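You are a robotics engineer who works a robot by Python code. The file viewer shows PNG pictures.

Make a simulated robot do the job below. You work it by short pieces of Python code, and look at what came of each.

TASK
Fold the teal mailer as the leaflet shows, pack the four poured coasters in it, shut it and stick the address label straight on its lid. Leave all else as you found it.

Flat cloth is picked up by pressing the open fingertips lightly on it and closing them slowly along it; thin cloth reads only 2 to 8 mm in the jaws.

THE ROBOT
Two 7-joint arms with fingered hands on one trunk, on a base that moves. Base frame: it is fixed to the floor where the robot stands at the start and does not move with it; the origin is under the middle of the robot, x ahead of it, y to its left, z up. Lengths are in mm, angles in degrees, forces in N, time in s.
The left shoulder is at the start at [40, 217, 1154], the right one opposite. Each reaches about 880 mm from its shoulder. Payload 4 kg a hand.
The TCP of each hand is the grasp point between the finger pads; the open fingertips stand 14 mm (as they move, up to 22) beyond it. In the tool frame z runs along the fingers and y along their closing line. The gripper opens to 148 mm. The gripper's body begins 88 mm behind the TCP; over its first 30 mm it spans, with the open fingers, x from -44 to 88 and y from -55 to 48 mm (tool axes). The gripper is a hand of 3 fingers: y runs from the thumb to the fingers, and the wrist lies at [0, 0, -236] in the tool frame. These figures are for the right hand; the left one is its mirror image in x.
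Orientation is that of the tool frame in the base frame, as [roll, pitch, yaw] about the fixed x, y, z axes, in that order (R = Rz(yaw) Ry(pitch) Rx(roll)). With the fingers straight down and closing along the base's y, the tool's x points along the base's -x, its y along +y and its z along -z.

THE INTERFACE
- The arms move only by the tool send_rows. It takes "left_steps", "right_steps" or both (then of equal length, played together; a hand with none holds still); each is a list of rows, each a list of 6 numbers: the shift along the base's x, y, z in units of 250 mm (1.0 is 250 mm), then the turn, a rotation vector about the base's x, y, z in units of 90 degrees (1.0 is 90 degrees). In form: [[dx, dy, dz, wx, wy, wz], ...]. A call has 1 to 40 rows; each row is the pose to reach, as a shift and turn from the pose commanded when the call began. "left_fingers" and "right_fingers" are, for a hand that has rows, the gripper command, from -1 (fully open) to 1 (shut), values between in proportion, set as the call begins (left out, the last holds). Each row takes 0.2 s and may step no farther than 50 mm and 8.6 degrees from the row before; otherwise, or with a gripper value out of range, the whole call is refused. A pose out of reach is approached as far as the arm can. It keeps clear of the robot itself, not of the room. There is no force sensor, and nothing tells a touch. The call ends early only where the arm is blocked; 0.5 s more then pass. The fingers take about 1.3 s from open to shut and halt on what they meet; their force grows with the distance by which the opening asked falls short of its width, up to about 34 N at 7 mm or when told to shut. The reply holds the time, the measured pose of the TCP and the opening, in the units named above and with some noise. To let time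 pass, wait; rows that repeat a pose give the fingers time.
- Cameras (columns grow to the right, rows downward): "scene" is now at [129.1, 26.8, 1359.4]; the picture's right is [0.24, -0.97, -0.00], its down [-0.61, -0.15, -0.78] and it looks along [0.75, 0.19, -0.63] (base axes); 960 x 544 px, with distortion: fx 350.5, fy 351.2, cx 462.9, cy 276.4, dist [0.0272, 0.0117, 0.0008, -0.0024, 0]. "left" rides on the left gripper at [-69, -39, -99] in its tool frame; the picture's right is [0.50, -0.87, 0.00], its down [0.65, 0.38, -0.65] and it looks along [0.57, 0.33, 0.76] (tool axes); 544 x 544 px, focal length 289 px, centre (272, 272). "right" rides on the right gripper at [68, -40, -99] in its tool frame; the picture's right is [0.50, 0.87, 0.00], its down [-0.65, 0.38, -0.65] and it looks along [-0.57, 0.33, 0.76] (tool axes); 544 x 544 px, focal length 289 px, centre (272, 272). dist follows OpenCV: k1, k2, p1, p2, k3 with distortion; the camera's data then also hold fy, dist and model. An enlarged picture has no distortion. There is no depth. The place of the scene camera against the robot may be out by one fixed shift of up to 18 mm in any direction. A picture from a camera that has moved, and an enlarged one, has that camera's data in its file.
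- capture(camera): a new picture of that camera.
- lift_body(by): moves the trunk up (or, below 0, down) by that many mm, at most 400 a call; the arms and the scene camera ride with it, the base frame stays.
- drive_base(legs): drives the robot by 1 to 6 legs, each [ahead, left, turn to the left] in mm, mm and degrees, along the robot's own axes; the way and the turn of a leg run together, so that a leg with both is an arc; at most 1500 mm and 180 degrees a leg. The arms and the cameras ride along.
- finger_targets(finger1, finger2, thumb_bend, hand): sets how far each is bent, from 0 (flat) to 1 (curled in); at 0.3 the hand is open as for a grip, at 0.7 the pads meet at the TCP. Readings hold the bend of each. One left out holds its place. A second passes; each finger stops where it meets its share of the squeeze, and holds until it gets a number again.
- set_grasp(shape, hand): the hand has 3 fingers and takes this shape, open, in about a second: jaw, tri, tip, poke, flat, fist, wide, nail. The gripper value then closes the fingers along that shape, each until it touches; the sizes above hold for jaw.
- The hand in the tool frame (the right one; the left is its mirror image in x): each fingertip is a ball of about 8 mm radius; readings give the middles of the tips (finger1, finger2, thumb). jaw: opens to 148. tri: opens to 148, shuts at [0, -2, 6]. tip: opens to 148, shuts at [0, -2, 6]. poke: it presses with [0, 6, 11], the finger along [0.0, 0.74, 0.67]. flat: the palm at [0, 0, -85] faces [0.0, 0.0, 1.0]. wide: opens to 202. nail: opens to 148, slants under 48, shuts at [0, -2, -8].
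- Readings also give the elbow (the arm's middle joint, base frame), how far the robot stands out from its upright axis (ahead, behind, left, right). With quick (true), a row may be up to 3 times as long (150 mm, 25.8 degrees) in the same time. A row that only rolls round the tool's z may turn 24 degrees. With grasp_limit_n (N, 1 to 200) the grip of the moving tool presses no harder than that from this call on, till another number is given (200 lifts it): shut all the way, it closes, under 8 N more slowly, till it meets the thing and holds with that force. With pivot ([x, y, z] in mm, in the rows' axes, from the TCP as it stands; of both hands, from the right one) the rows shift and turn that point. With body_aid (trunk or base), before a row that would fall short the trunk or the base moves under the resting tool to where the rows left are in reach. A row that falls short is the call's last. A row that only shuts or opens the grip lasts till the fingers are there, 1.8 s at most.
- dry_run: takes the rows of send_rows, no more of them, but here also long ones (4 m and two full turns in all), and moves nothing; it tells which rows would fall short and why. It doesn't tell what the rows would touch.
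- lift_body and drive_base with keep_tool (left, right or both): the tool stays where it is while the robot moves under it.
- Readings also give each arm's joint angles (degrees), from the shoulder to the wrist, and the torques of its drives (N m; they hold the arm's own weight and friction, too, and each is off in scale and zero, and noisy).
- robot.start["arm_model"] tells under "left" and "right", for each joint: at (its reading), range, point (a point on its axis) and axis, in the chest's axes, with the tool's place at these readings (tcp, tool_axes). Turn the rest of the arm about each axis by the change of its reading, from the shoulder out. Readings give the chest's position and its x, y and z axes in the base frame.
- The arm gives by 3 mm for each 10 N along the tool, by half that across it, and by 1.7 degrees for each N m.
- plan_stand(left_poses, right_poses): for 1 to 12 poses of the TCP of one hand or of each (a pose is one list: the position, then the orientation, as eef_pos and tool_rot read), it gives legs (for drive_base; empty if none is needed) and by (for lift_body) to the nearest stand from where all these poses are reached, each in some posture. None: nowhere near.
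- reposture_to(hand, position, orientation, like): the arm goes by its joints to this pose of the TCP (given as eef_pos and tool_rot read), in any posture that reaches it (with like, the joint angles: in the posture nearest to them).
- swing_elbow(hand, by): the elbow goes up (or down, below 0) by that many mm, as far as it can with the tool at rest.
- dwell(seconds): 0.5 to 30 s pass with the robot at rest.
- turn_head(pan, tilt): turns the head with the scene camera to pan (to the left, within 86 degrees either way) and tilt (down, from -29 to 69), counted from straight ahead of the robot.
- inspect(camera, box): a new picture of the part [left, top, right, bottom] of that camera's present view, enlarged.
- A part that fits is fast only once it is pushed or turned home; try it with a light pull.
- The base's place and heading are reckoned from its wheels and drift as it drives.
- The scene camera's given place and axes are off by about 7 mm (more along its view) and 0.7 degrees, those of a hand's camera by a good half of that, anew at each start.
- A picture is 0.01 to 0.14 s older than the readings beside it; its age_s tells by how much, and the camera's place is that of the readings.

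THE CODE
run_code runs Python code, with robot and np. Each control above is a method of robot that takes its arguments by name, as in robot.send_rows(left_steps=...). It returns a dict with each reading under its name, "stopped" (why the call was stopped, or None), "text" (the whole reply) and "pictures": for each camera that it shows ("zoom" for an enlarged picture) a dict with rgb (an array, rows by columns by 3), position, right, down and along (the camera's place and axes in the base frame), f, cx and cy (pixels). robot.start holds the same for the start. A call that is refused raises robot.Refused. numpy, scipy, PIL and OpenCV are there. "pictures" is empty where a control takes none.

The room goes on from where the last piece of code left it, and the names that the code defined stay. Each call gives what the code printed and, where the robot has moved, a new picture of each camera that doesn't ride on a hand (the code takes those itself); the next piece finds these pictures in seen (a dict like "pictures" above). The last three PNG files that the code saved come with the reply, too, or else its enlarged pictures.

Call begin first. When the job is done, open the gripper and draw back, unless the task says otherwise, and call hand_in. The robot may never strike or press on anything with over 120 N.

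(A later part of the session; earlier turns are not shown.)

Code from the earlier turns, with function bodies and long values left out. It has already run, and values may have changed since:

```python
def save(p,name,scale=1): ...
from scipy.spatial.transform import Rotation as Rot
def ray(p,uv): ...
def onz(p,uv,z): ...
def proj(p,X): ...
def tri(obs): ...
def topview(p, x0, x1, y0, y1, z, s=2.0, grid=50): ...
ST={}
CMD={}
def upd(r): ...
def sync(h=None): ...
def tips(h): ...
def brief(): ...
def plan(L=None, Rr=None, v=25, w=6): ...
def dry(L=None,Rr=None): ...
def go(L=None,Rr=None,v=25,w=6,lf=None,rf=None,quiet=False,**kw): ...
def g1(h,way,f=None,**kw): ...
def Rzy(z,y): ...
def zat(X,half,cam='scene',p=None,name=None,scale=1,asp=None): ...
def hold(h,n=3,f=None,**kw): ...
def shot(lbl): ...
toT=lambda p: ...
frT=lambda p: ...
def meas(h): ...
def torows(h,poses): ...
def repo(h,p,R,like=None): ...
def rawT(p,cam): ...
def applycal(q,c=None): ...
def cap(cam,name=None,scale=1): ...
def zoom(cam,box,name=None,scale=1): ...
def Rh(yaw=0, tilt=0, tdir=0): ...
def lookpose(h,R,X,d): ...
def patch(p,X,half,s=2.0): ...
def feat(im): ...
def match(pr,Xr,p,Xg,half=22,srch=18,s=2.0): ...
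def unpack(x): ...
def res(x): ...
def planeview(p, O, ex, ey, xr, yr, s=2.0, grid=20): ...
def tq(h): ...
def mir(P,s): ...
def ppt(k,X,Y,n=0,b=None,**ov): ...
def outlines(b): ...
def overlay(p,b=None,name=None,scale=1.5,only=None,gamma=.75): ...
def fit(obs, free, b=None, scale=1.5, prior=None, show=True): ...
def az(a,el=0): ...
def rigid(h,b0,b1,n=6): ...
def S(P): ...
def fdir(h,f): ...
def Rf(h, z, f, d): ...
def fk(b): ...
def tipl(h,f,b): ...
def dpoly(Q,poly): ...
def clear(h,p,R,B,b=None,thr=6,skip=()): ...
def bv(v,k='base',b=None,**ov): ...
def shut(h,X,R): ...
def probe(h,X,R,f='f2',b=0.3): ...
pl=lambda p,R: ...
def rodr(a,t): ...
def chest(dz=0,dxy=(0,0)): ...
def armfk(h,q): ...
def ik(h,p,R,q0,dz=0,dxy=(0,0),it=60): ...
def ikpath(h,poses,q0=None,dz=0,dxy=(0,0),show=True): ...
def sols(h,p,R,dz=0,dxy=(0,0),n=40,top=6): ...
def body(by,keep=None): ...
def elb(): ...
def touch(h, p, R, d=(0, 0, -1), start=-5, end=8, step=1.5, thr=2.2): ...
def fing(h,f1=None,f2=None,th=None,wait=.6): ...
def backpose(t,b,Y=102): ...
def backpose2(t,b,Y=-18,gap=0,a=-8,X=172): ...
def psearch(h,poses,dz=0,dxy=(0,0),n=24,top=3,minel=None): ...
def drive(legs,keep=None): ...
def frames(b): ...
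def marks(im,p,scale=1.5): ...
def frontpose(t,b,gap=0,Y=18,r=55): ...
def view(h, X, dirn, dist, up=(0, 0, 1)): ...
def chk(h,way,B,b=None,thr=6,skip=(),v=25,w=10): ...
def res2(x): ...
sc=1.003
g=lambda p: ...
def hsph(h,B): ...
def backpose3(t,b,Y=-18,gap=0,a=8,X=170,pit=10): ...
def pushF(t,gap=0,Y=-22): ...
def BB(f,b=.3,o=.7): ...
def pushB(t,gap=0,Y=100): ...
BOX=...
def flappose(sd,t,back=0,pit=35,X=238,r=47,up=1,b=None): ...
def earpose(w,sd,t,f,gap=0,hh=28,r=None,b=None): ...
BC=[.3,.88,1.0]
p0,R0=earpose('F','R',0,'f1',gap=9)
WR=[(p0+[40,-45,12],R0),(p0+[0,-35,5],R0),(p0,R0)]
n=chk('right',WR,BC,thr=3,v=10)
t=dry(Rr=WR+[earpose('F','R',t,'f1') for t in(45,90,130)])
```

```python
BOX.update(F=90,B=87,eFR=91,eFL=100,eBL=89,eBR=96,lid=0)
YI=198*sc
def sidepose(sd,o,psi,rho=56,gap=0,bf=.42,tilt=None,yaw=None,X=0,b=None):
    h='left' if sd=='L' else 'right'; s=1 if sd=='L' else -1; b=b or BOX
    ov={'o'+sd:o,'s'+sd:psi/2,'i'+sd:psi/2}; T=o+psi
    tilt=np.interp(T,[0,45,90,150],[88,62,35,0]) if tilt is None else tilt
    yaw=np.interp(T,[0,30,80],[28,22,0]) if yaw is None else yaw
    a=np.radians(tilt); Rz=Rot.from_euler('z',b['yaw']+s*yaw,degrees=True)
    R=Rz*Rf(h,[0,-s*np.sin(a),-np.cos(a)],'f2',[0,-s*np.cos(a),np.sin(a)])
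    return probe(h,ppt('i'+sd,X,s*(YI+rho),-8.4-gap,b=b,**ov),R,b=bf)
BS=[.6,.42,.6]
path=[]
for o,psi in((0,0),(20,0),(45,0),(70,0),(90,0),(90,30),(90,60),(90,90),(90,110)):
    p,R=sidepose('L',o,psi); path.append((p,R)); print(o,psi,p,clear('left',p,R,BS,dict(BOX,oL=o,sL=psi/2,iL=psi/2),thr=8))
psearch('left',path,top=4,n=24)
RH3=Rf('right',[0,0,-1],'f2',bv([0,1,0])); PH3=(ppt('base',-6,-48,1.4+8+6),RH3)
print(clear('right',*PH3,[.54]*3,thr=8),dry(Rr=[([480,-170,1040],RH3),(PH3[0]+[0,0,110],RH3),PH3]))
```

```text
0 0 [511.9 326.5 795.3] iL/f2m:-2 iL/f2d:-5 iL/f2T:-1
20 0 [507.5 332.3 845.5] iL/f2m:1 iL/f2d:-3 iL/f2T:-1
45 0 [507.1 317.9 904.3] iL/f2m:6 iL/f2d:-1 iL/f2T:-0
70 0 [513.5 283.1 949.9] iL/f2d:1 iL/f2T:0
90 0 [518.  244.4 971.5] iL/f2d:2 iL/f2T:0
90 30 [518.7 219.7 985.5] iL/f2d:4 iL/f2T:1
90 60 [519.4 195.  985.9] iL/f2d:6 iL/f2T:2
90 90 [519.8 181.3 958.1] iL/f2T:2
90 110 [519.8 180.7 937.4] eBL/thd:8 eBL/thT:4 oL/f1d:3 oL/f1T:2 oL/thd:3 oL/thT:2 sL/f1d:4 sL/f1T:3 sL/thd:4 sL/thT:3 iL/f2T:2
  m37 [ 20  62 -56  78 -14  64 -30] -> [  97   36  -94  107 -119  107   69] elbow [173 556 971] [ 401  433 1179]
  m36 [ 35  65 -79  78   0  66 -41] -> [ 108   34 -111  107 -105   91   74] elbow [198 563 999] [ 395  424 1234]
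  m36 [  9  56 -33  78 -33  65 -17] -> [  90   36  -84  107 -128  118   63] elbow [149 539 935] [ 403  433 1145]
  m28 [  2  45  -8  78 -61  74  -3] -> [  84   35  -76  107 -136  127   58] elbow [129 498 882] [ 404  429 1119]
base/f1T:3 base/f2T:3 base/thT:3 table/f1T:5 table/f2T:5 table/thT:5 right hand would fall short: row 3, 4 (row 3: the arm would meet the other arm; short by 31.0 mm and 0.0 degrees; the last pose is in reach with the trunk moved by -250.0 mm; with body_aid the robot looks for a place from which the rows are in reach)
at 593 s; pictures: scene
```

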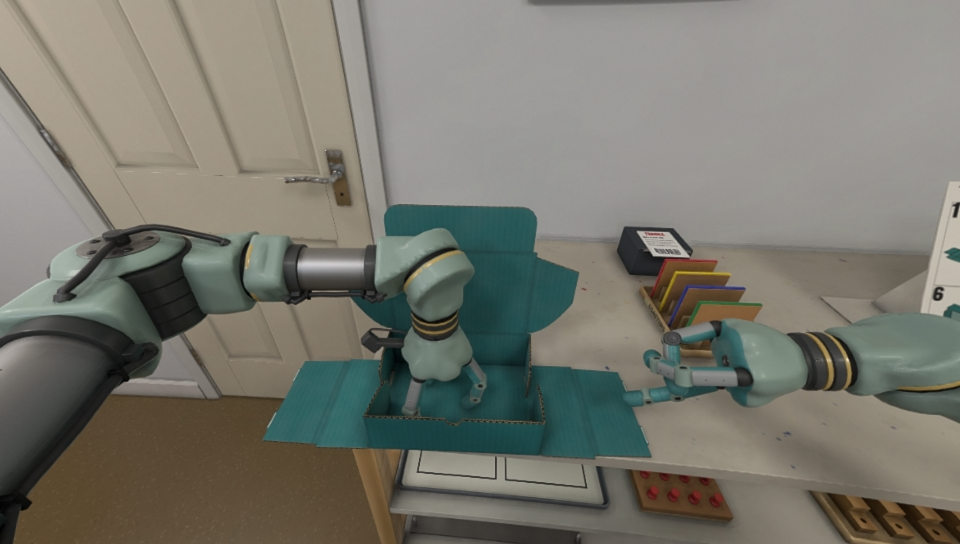

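```python
def sidepose(sd,o,psi,rho=56,gap=0,bf=.3,tilt=None,yaw=None,X=0,b=None):
    h='left' if sd=='L' else 'right'; s=1 if sd=='L' else -1; b=b or BOX
    ov={'o'+sd:o,'s'+sd:psi/2,'i'+sd:psi/2}; T=o+psi
    tilt=np.interp(T,[0,45,90,150],[92,62,32,0]) if tilt is None else tilt
    yaw=np.interp(T,[0,30,80],[28,22,0]) if yaw is None else yaw
    a=np.radians(tilt); Rz=Rot.from_euler('z',b['yaw']+s*yaw,degrees=True)
    R=Rz*Rf(h,[0,-s*np.sin(a),-np.cos(a)],'f2',[0,-s*np.cos(a),np.sin(a)])
    return probe(h,ppt('i'+sd,X,s*(YI+rho),-9.4-gap,b=b,**ov),R,b=bf)
BS=[.68,.3,.68]
go(L=[(CMD['left'][0]+[0,0,25],None)],v=10,quiet=True)
WL=[(CMD['left'][0]+[0,0,90],None),([510,330,1000],sidepose('L',80,0)[1]),([500,450,880],sidepose('L',30,0)[1])]
print(chk('left',WL,[.52]*3,thr=3),dry(L=WL)); go(L=WL,v=25,w=8,quiet=True)
fing('left',*BS)
go(Rr=[(CMD['right'][0]+[0,-20,40],None)],quiet=True); fing('right',None,.54,None); fing('right',.54,None,.54)
WR=[([480,-170,1040],RH3),(PH3[0]+[0,0,110],RH3),(PH3[0]+[0,0,15],RH3)]
print(chk('right',WR,[.54]*3,thr=3),dry(Rr=WR))
```

```text
0 every row is in reach
left [[-10.0, 6.6, 5.7], [70.5, 40.9, 6.0], [0.1, -12.2, 5.9]]
right [[64.6, 39.2, 9.1], [-32.3, 19.0, 6.1], [0.7, 27.8, -37.7]]
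right [[32.5, 18.7, 6.1], [-32.3, 19.0, 6.1], [0.0, -36.5, 6.4]]
0 every row is in reach
at 607 s; pictures: scene
```

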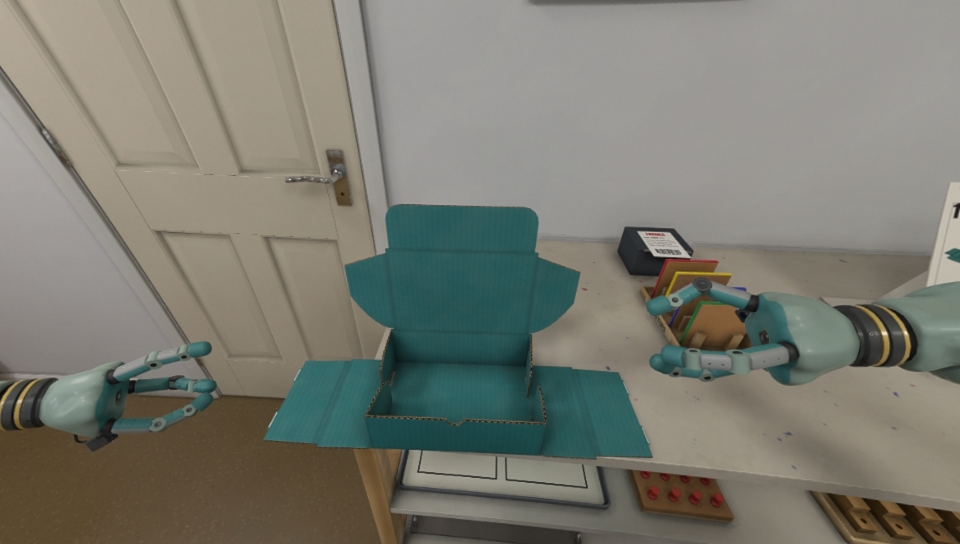

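```python
Z=zoom('scene',[250,180,680,480]); overlay(Z,name='a.png')
go(Rr=WR,v=25,w=8,quiet=True)
go(Rr=[(PH3[0]+[0,0,-7],RH3)]+[(None,None)]*2,v=5); print(tips('right')[:,2],tq('right')); elb()
p0,R0=sidepose('L',0,0,rho=58,gap=14)
WL=[(p0+[-15,55,-5],R0),(p0,R0)]
n=chk('left',WL,BS,thr=3); t=dry(L=WL+[sidepose('L',o,ps) for o,ps in((0,0),(30,0),(60,0),(90,0),(90,45),(90,90))]); print(n,t)
```

```text
L [498.8 453.4 881.3] err [-1.2  3.4  1.3] 0.2deg gap 5.4 J [ 44  80 -70  74 -32  79 -15]
R [517.7  17.9 878.8] err [-0.7  1.   7.4] 0.6deg gap 49.4 J [ 100   13 -109   98 -106   86   85]
[871.5 871.3 870.9] [12.1 -1.9  2.  -1.4 -0.4 -0.8 -0.1]
elbows [ 165.5  597.  1079.4] [ 448.8 -243.3 1197.3]
0 every row is in reach
at 614 s; pictures: scene, a.png
```

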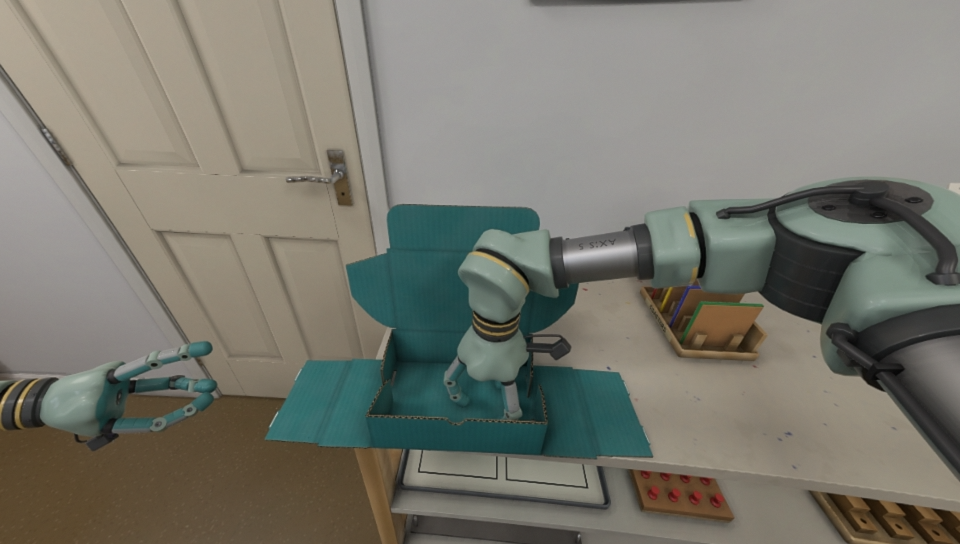

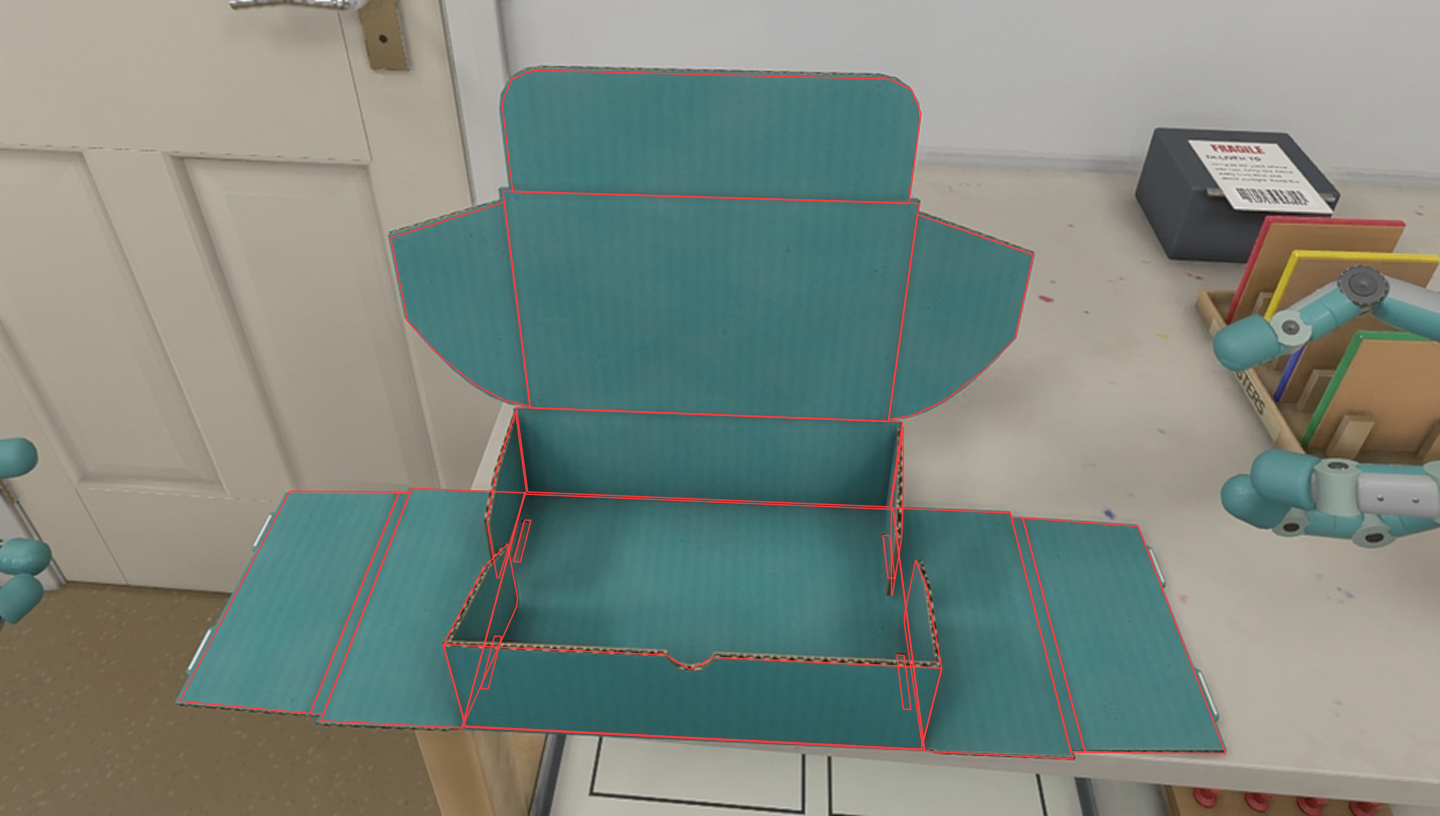

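```python
go(L=WL,v=20,w=8,quiet=True)
rho=lambda o:np.interp(o,[0,90],[58,52])
go(L=[sidepose('L',o,0,rho=rho(o)) for o in range(0,51,5)],v=12)
Z=zoom('scene',[230,250,560,480]); a=overlay(Z,dict(BOX,oL=46,sL=4,iL=4),scale=1)
go(L=[sidepose('L',o,0,rho=rho(o)) for o in range(55,91,5)],v=12); print(tq('right'))
Z=zoom('scene',[230,250,560,480]); b=overlay(Z,dict(BOX,oL=86,sL=4,iL=4),scale=1); save(np.vstack([a,b]),'a.png')
overlay(cap('left'),dict(BOX,oL=86,sL=4,iL=4),name='b.png');
```

```text
L [504.4 325.2 894.4] err [-0.5  1.2  0.3] 0.5deg gap 5.4 J [ 62  77 -79  99 -53  59  20]
R [518.   17.6 877.6] err [-0.4  0.8  6.2] 0.1deg gap 49.7 J [ 100   13 -109   98 -107   85   85]
L [516.4 267.3 960.5] err [-1.   1.4  2.1] 0.5deg gap 5.4 J [ 91  63 -88 105 -89  85  46]
R [518.1  17.6 877.7] err [-0.3  0.8  6.3] 0.1deg gap 49.7 J [ 100   13 -109   98 -107   86   85]
[13.1 -0.6  2.8 -1.2 -0.2 -0.5  0.1]
at 624 s; pictures: scene, a.png, b.png
```

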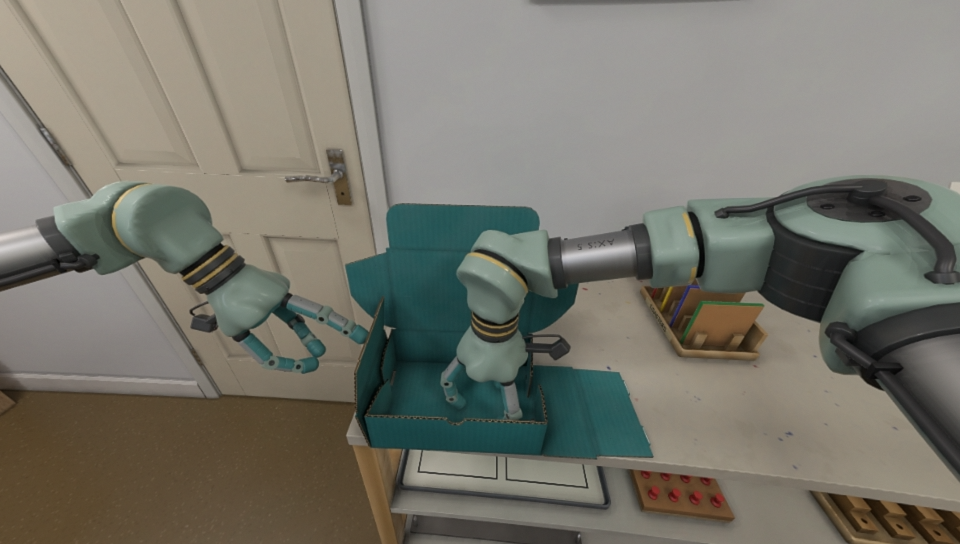

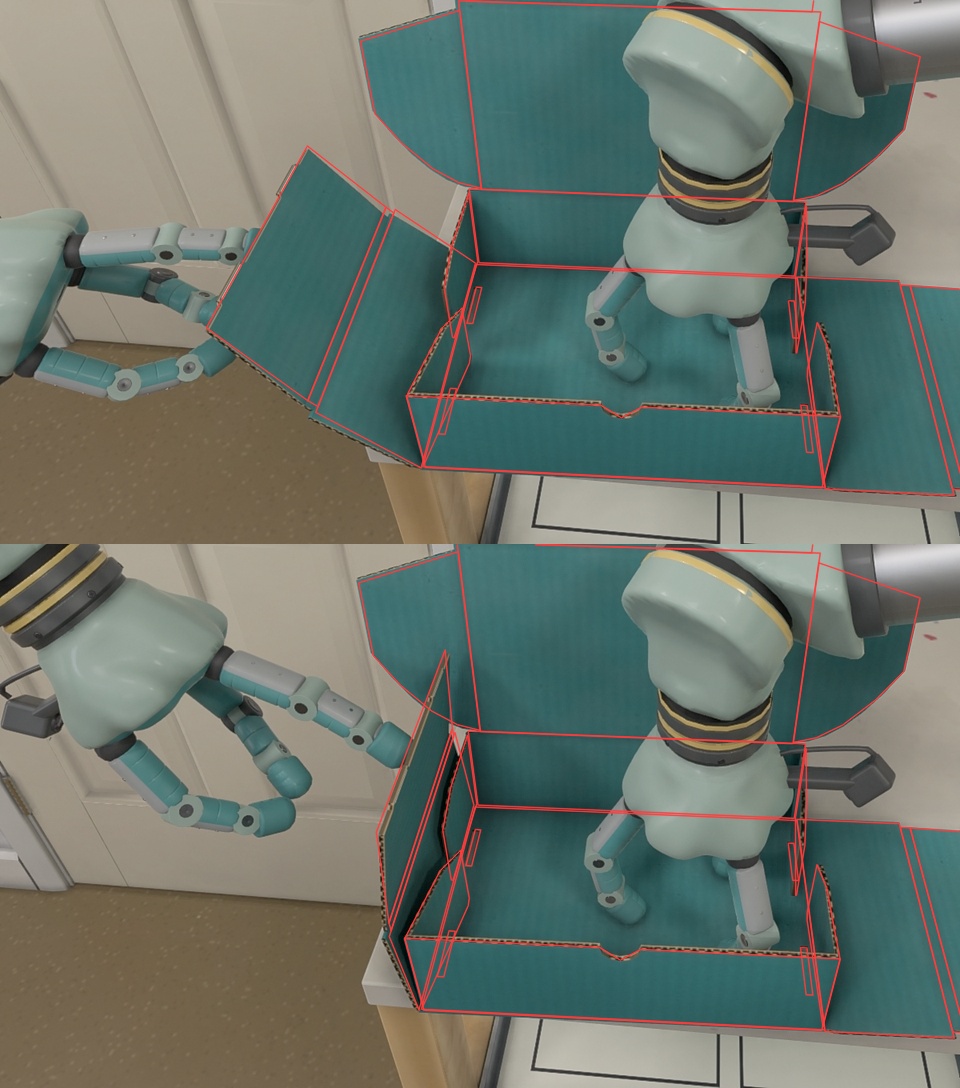

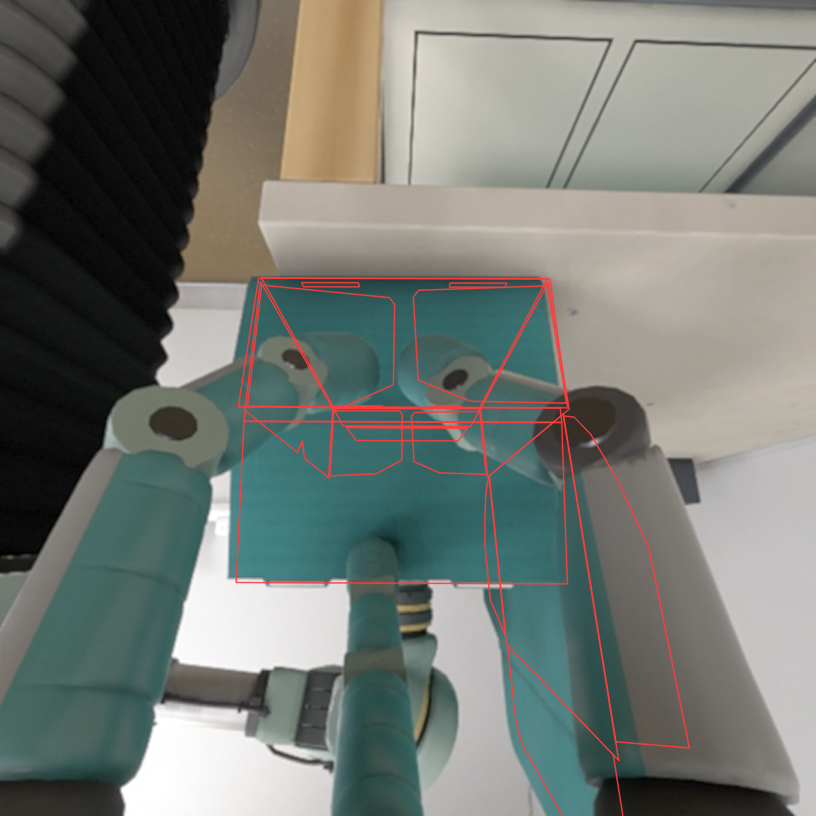

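```python
rh=lambda p:np.interp(p,[0,90],[53,56])
print(dry(L=[sidepose('L',90,p,rho=rh(p)) for p in(30,60,90)]))
go(L=[sidepose('L',90,p,rho=rh(p)) for p in range(5,41,5)],v=8)
Z=zoom('scene',[310,290,500,460]); a=overlay(Z,dict(BOX,oL=90,sL=20,iL=20),scale=1)
if np.linalg.norm(meas('left')[0]-CMD['left'][0])<7:
    go(L=[sidepose('L',90,p,rho=rh(p)) for p in range(45,81,5)],v=8); print(tq('right'))
Z=zoom('scene',[310,290,500,460]); b=overlay(Z,dict(BOX,oL=90,sL=40,iL=40),scale=1); save(np.vstack([a,b]),'a.png')
overlay(cap('right'),dict(BOX,oL=90,sL=40,iL=40),name='b.png');
```

```text
every row is in reach
L [517.8 236.3 985.7] err [-0.4  1.2  2.4] 0.2deg gap 5.4 J [ 104   49  -95  108 -105  100   60]
R [518.1  17.6 877.7] err [-0.3  0.8  6.3] 0.1deg gap 49.7 J [ 100   13 -109   98 -107   86   85]
L [519.3 208.7 971.4] err [0.3 1.5 2.4] 0.2deg gap 5.4 J [ 106   39  -99  108 -111  105   66]
R [518.1  17.6 877.7] err [-0.3  0.8  6.3] 0.1deg gap 49.7 J [ 100   13 -109   98 -107   86   85]
[12.8 -0.8  2.5 -1.2 -0.2 -0.6 -0. ]
at 628 s; pictures: scene, a.png, b.png
```

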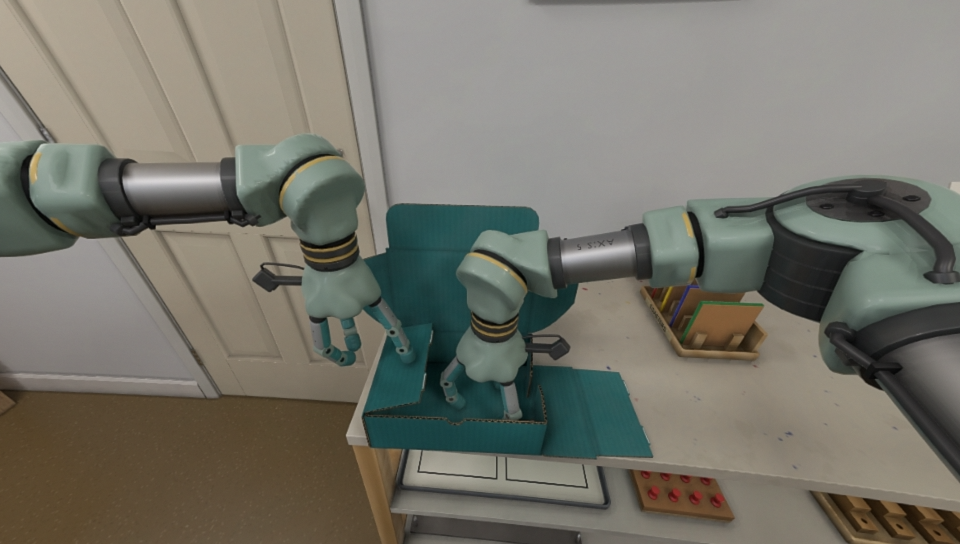

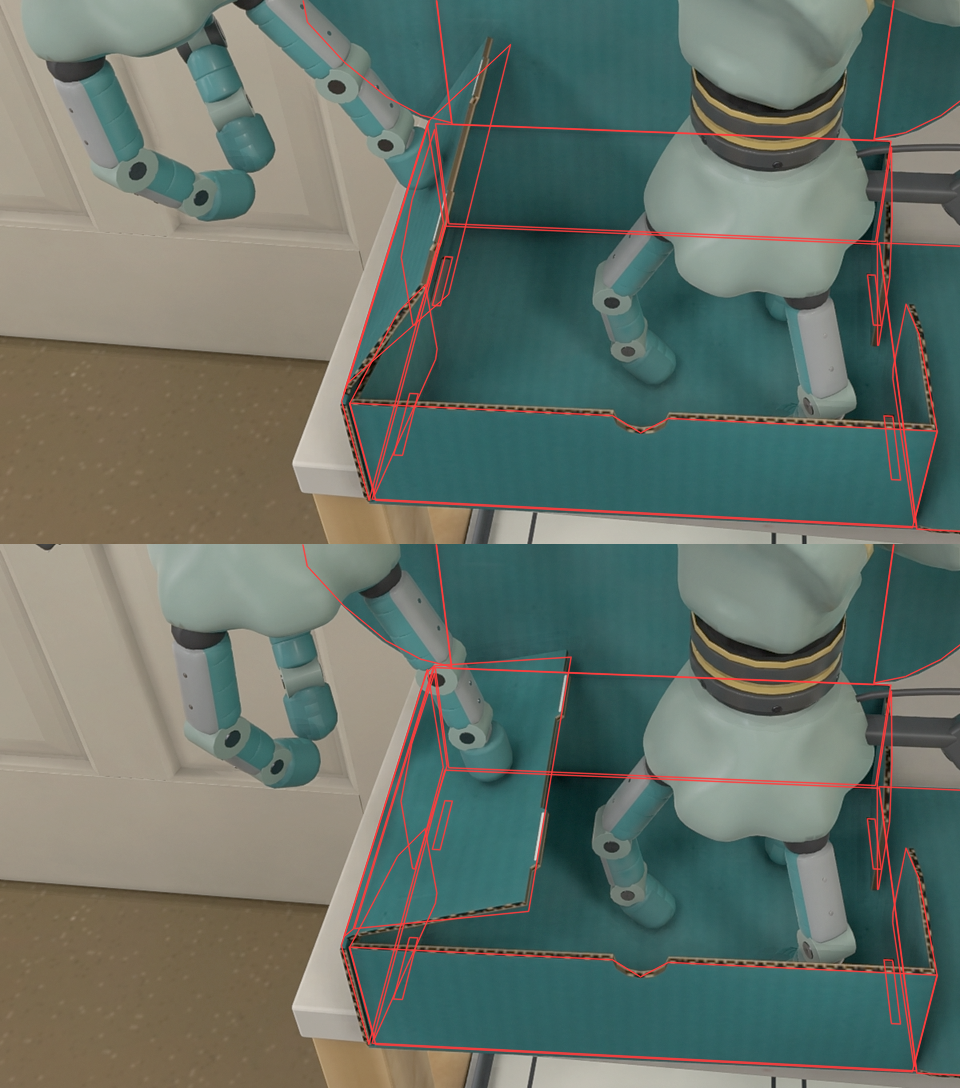

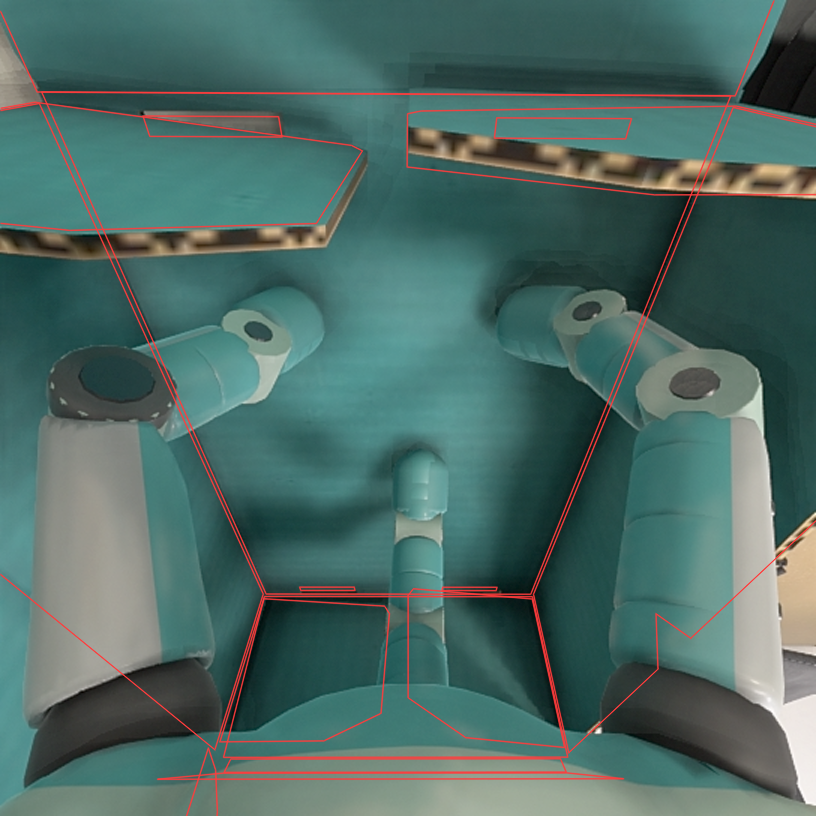

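```python
def rollstep(sd,psi,rho=55,ya=None,b=None):
    h='left' if sd=='L' else 'right'; s=1 if sd=='L' else -1; b=b or BOX
    ov={'o'+sd:90,'s'+sd:psi/2,'i'+sd:psi/2}
    T=ppt('i'+sd,0,s*(YI+rho),-9.0,b=b,**ov); Rb,tb=frames(b)['base']; Tl=(T-tb)@Rb
    ya=np.interp(psi,[80,110,130,180],[138,131,124.5,123]) if ya is None else ya
    r=ya-s*Tl[1]; bf=.3+(82-r)/185
    R=Rf(h,[0,0,-1],'f2',bv([0,-s,0],b=b)); return tb+Rb@np.array([0,s*ya,Tl[2]+6]),R,bf
def ft(h,**a): upd(robot.finger_targets(hand=h,**{k:float(v) for k,v in a.items()}))
for ps in range(80,181,10):
    p,R,bf=rollstep('L',ps); print(ps,p,'%.2f'%bf,clear('left',p,R,[.68,bf,.68],dict(BOX,oL=90,sL=ps/2,iL=ps/2,eFL=90),thr=3))
print(dry(L=[rollstep('L',ps)[:2] for ps in(100,130,180)]))
for ps in(90,100,110,120,130):
    p,R,bf=rollstep('L',ps); ft('left',finger2=bf); go(L=[(p,R)],v=5,quiet=True)
    print(ps,meas('left')[0]-p,ST['left_fingertips'][1],tq('left')[:4])
    if np.linalg.norm(meas('left')[0]-p)>7: break
bb=dict(BOX,oL=90,sL=ps/2,iL=ps/2)
Z=zoom('scene',[330,310,490,460]); overlay(Z,bb,name='a.png'); overlay(cap('right'),bb,name='b.png',scale=1.2);
```

```text
80 [519.1 202.9 968.5] 0.33 iL/f2T:3
90 [519.2 200.6 958.7] 0.32 iL/f2T:3
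100 [519.3 198.3 948.5] 0.33 iL/f2T:3
110 [519.3 195.9 938.3] 0.34 iL/f2T:3
120 [519.4 192.7 928.4] 0.37 iL/f2T:3
130 [519.5 189.5 919. ] 0.41 oL/f1T:3 oL/thT:3 iL/f2T:2
140 [519.5 189.2 910.4] 0.44 oL/f1T:3 oL/thT:3 iL/f2T:2
150 [519.5 188.9 902.9] 0.48 oL/f1T:2 oL/thT:2 iL/f2T:2
160 [519.5 188.6 896.7] 0.52 oL/f1T:2 oL/thT:2 iL/f2T:2
170 [519.6 188.3 891.9] 0.57 oL/f1T:2 oL/thT:2 iL/f2T:1
180 [519.6 188.  888.7] 0.62 eBL/thT:3 oL/f1T:1 oL/thT:1 iL/f2T:1
every row is in reach
90 [-1.6  1.9  0.5] [78.1, 51.0, 2.0] [23.1 -1.9  5.1  0.1]
100 [-1.9  2.9  4.1] [89.6, 48.0, -3.2] [20.1 -2.5  4.2 -0.7]
110 [-5.8  1.3 10.3] [81.7, 47.2, 1.2] [14.7 -2.4  2.5 -2.4]
at 636 s; pictures: scene, a.png, b.png
```

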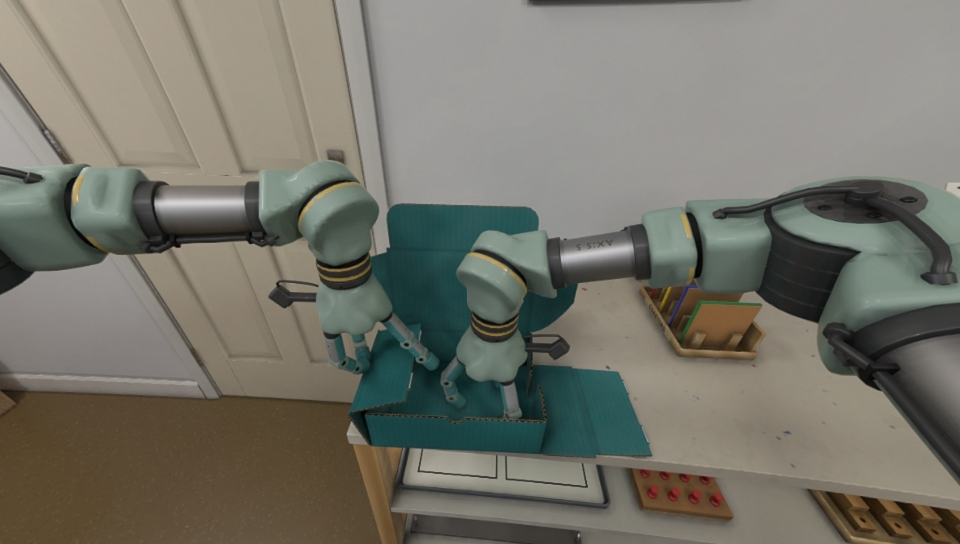

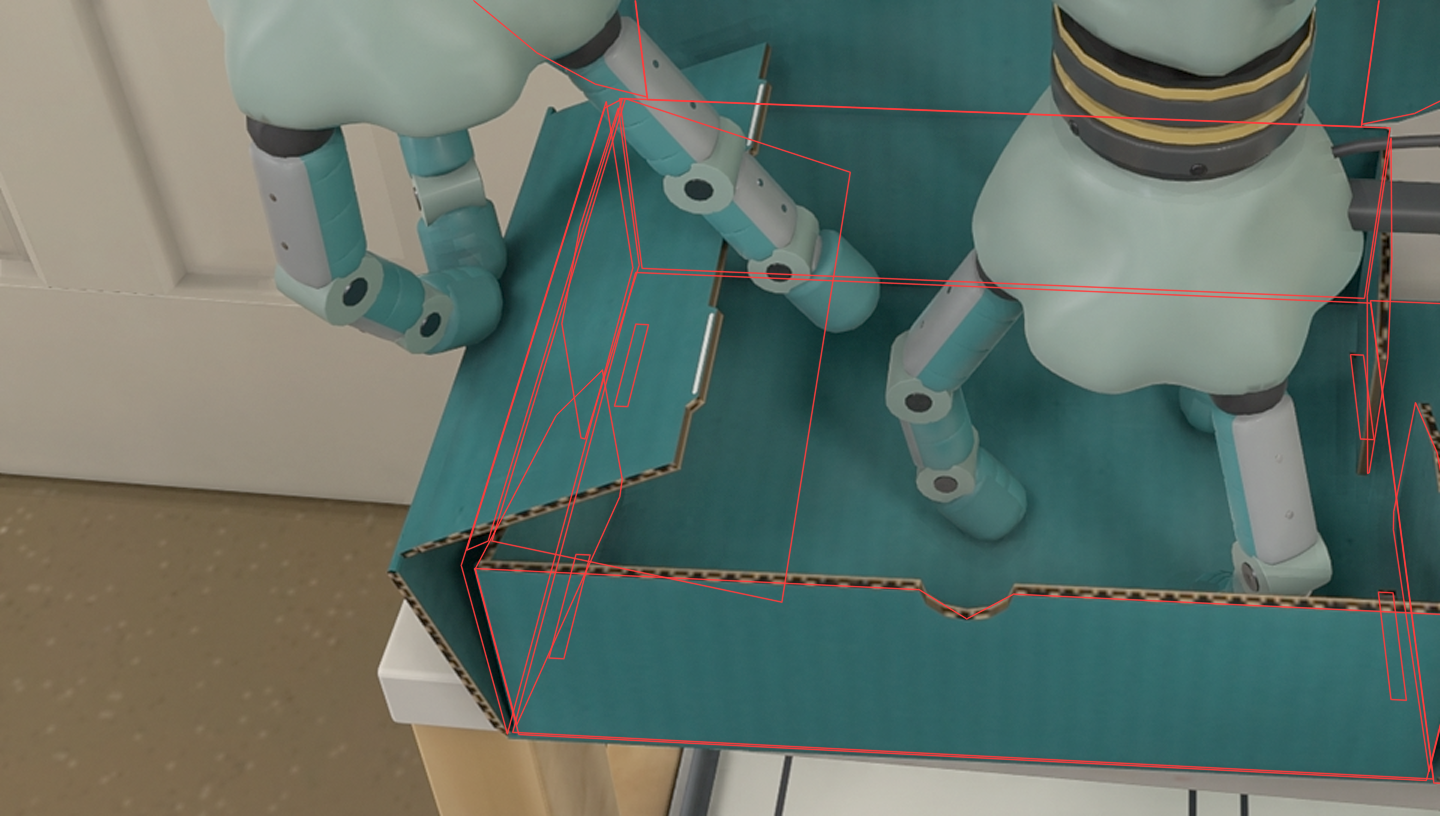

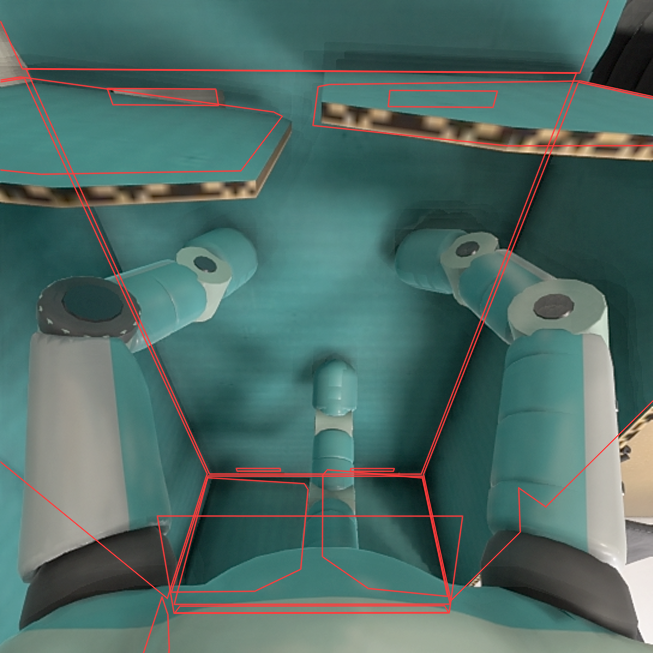

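```python
p,R=CMD['left']
go(L=[(p+[0,0,40],None),(p+[0,25,85],None)],v=8); fing('left',.68,.3,.68)
Z=zoom('scene',[320,290,490,460]); overlay(Z,dict(BOX,oL=72,sL=30,iL=30),name='a.png'); Lp=cap('left'); overlay(Lp,dict(BOX,oL=72,sL=30,iL=30),name='b.png',scale=1.2);
```

```text
L [ 518.1  220.7 1024.5] err [-1.3 -0.3  1.2] 0.2deg gap 6.3 J [ 112   40  -99  106 -108  111   60]
R [519.   18.9 878. ] err [0.7 2.  6.6] 0.7deg gap 49.7 J [ 100   13 -109   98 -106   85   85]
left [[-11.7, 6.4, 5.7], [71.1, 40.8, 5.3], [0.1, -12.2, 5.9]]
at 641 s; pictures: scene, a.png, b.png
```

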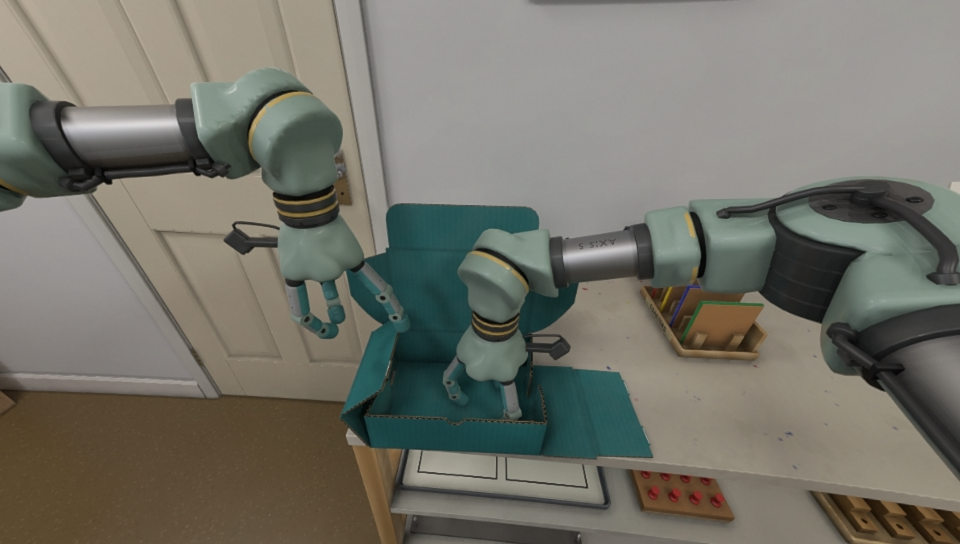

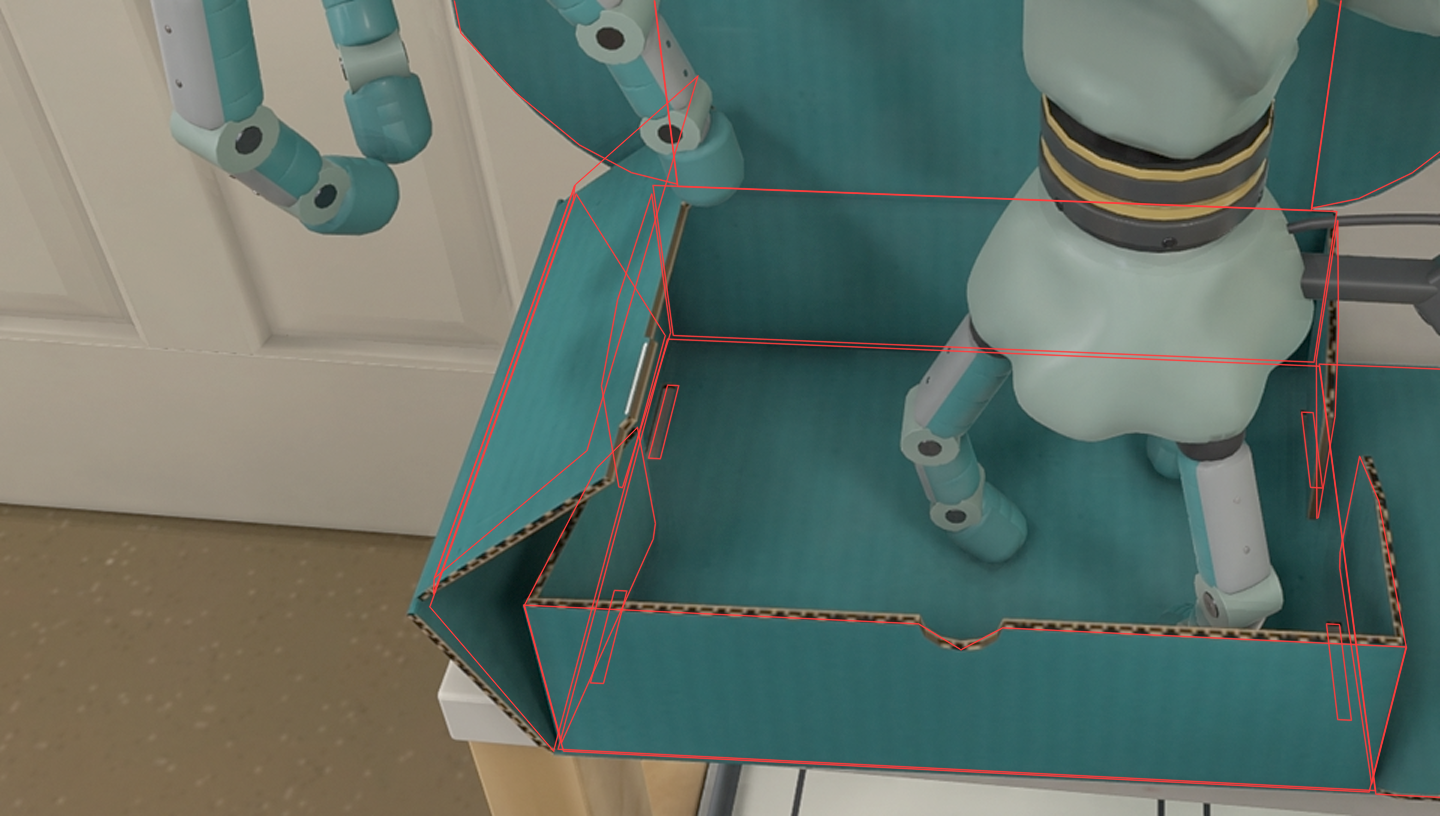

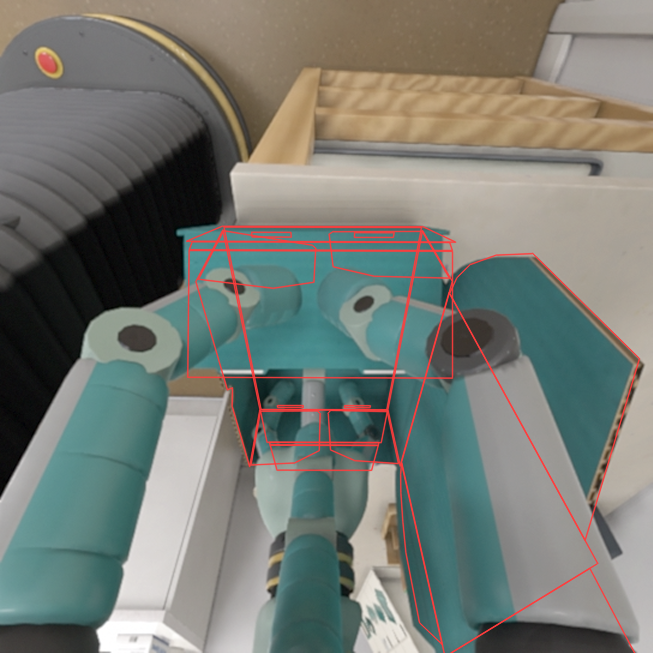

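```python
bb=fit(S([(Z,'oL',-77.5,191,411,613),(Z,'iL',-71,268.5,611,483),(Z,'oL',77.5,191,562,202),(Z,'iL',-74,198,424,596)]),['oL','sL','iL'],b=dict(BOX,oL=68,sL=40,iL=40))
fing('left',.66,.42,.66)
def rp(sd,o,psi,rho=51,gap=0,bf=.42,X=-2): return sidepose(sd,o,psi,rho=rho,gap=gap-2,bf=bf,tilt=0,yaw=0,X=X)
ps0=bb['sL']+bb['iL']; o0=bb['oL']
W=[rp('L',o0,ps0,gap=20),rp('L',o0,ps0,gap=5)]
print(chk('left',W,[.66,.42,.66],b=bb,thr=2))
go(L=W,v=12,quiet=True)
go(L=[rp('L',o,ps0+(85-ps0)*t) for o,t in zip(np.linspace(o0,90,6),np.linspace(0,1,6))],v=6)
for ps in(95,105,115,125):
    go(L=[rp('L',90,ps-5),rp('L',90,ps)],v=5,quiet=True); e=meas('left')[0]-CMD['left'][0]
    print(ps,e,ST['left_fingertips'][1],tq('left')[:4])
    if np.linalg.norm(e)>6: break
bb=dict(BOX,oL=90,sL=ps/2,iL=ps/2)
Z=zoom('scene',[330,310,490,460]); overlay(Z,bb,name='a.png');
```

```text
{'oL': 66.7, 'sL': 63.7, 'iL': 10.9} res [ 4  2  5 11]
left [[-13.0, 7.5, 5.8], [50.9, 30.1, 6.2], [-0.6, -16.1, 6.8]]
0
L [517.4 189.4 962.3] err [-0.1  1.9  0.6] 0.2deg gap 11.3 J [ 104   37  -98  108 -112  105   69]
R [519.1  18.8 878.1] err [0.8 2.  6.7] 0.8deg gap 50.0 J [ 100   13 -109   98 -106   85   85]
95 [-1.1  1.   0.7] [53.7, 23.8, 8.4] [23.7 -1.3  4.9 -0.4]
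105 [-0.5  1.   1.3] [57.4, 20.0, 5.8] [23.4 -0.9  4.9 -0.2]
115 [-1.6  1.1  1.6] [60.2, 31.3, 2.0] [23.9 -0.6  5.3 -0.5]
125 [-1.5  1.1  1.5] [52.3, 39.5, 1.6] [23.8 -1.4  4.6 -0.4]
at 652 s; pictures: scene, a.png
```

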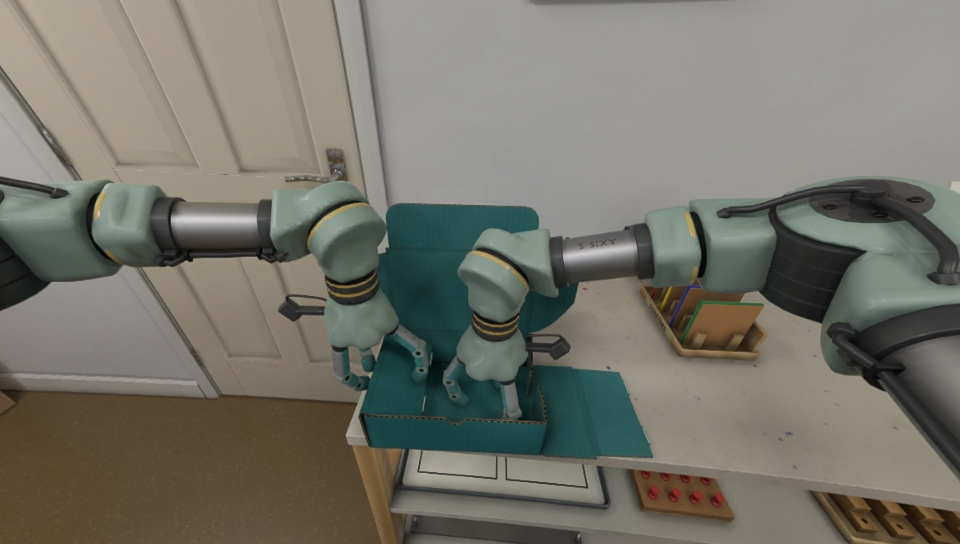

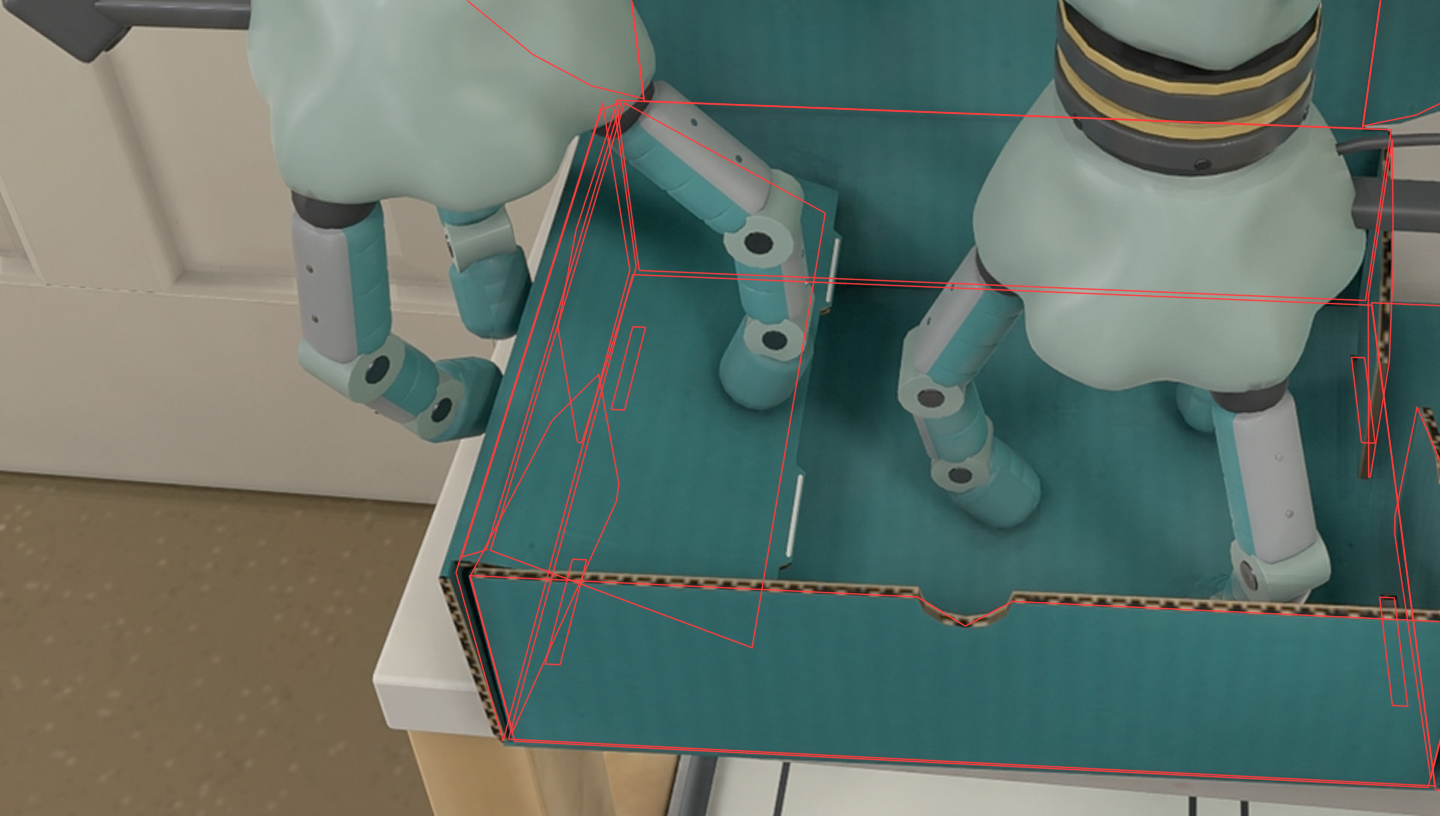

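```python
Rv=CMD['left'][1]
def ax(Y,z,X=-2): return ppt('base',X,Y,z+6),Rv
print((CMD['left'][0]-ppt('base',0,0))@frames(BOX)['base'][0])
def rep(h='left'):
    Rb,tb=frames(BOX)['base']; print('err',meas(h)[0]-CMD[h][0],'tips',((tips(h)-tb)@Rb).round().tolist(),'tq',tq(h)[:4])
ft('left',finger2=.50); rep()
go(L=[ax(122.5,42)],v=4,quiet=True); rep()
ft('left',finger2=.56); rep()
go(L=[ax(121.5,30)],v=4,quiet=True); rep()
bb=dict(BOX,oL=90,sL=75,iL=75)
Z=zoom('scene',[330,310,490,460]); overlay(Z,bb,name='a.png'); overlay(cap('right'),bb,name='b.png',scale=1.2);
```

```text
[ -2.  124.5  61.6]
err [-1.6  0.7  1.3] tips [[-17.0, 133.0, 57.0], [-13.0, 75.0, 59.0], [10.0, 134.0, 56.0]] tq [24.  -0.7  4.7 -0.2]
err [-0.7 -0.9  2. ] tips [[-16.0, 129.0, 44.0], [-11.0, 72.0, 47.0], [11.0, 130.0, 43.0]] tq [22.3 -1.1  4.3 -0.1]
err [-0.2 -0.4  0.1] tips [[-15.0, 130.0, 42.0], [-5.0, 82.0, 43.0], [11.0, 131.0, 41.0]] tq [25.   0.2  4.4 -1.1]
err [-0.6 -0.5  2.4] tips [[-16.0, 129.0, 33.0], [-3.0, 85.0, 34.0], [11.0, 130.0, 32.0]] tq [22.9 -0.5  4.  -0.4]
at 658 s; pictures: scene, a.png, b.png
```

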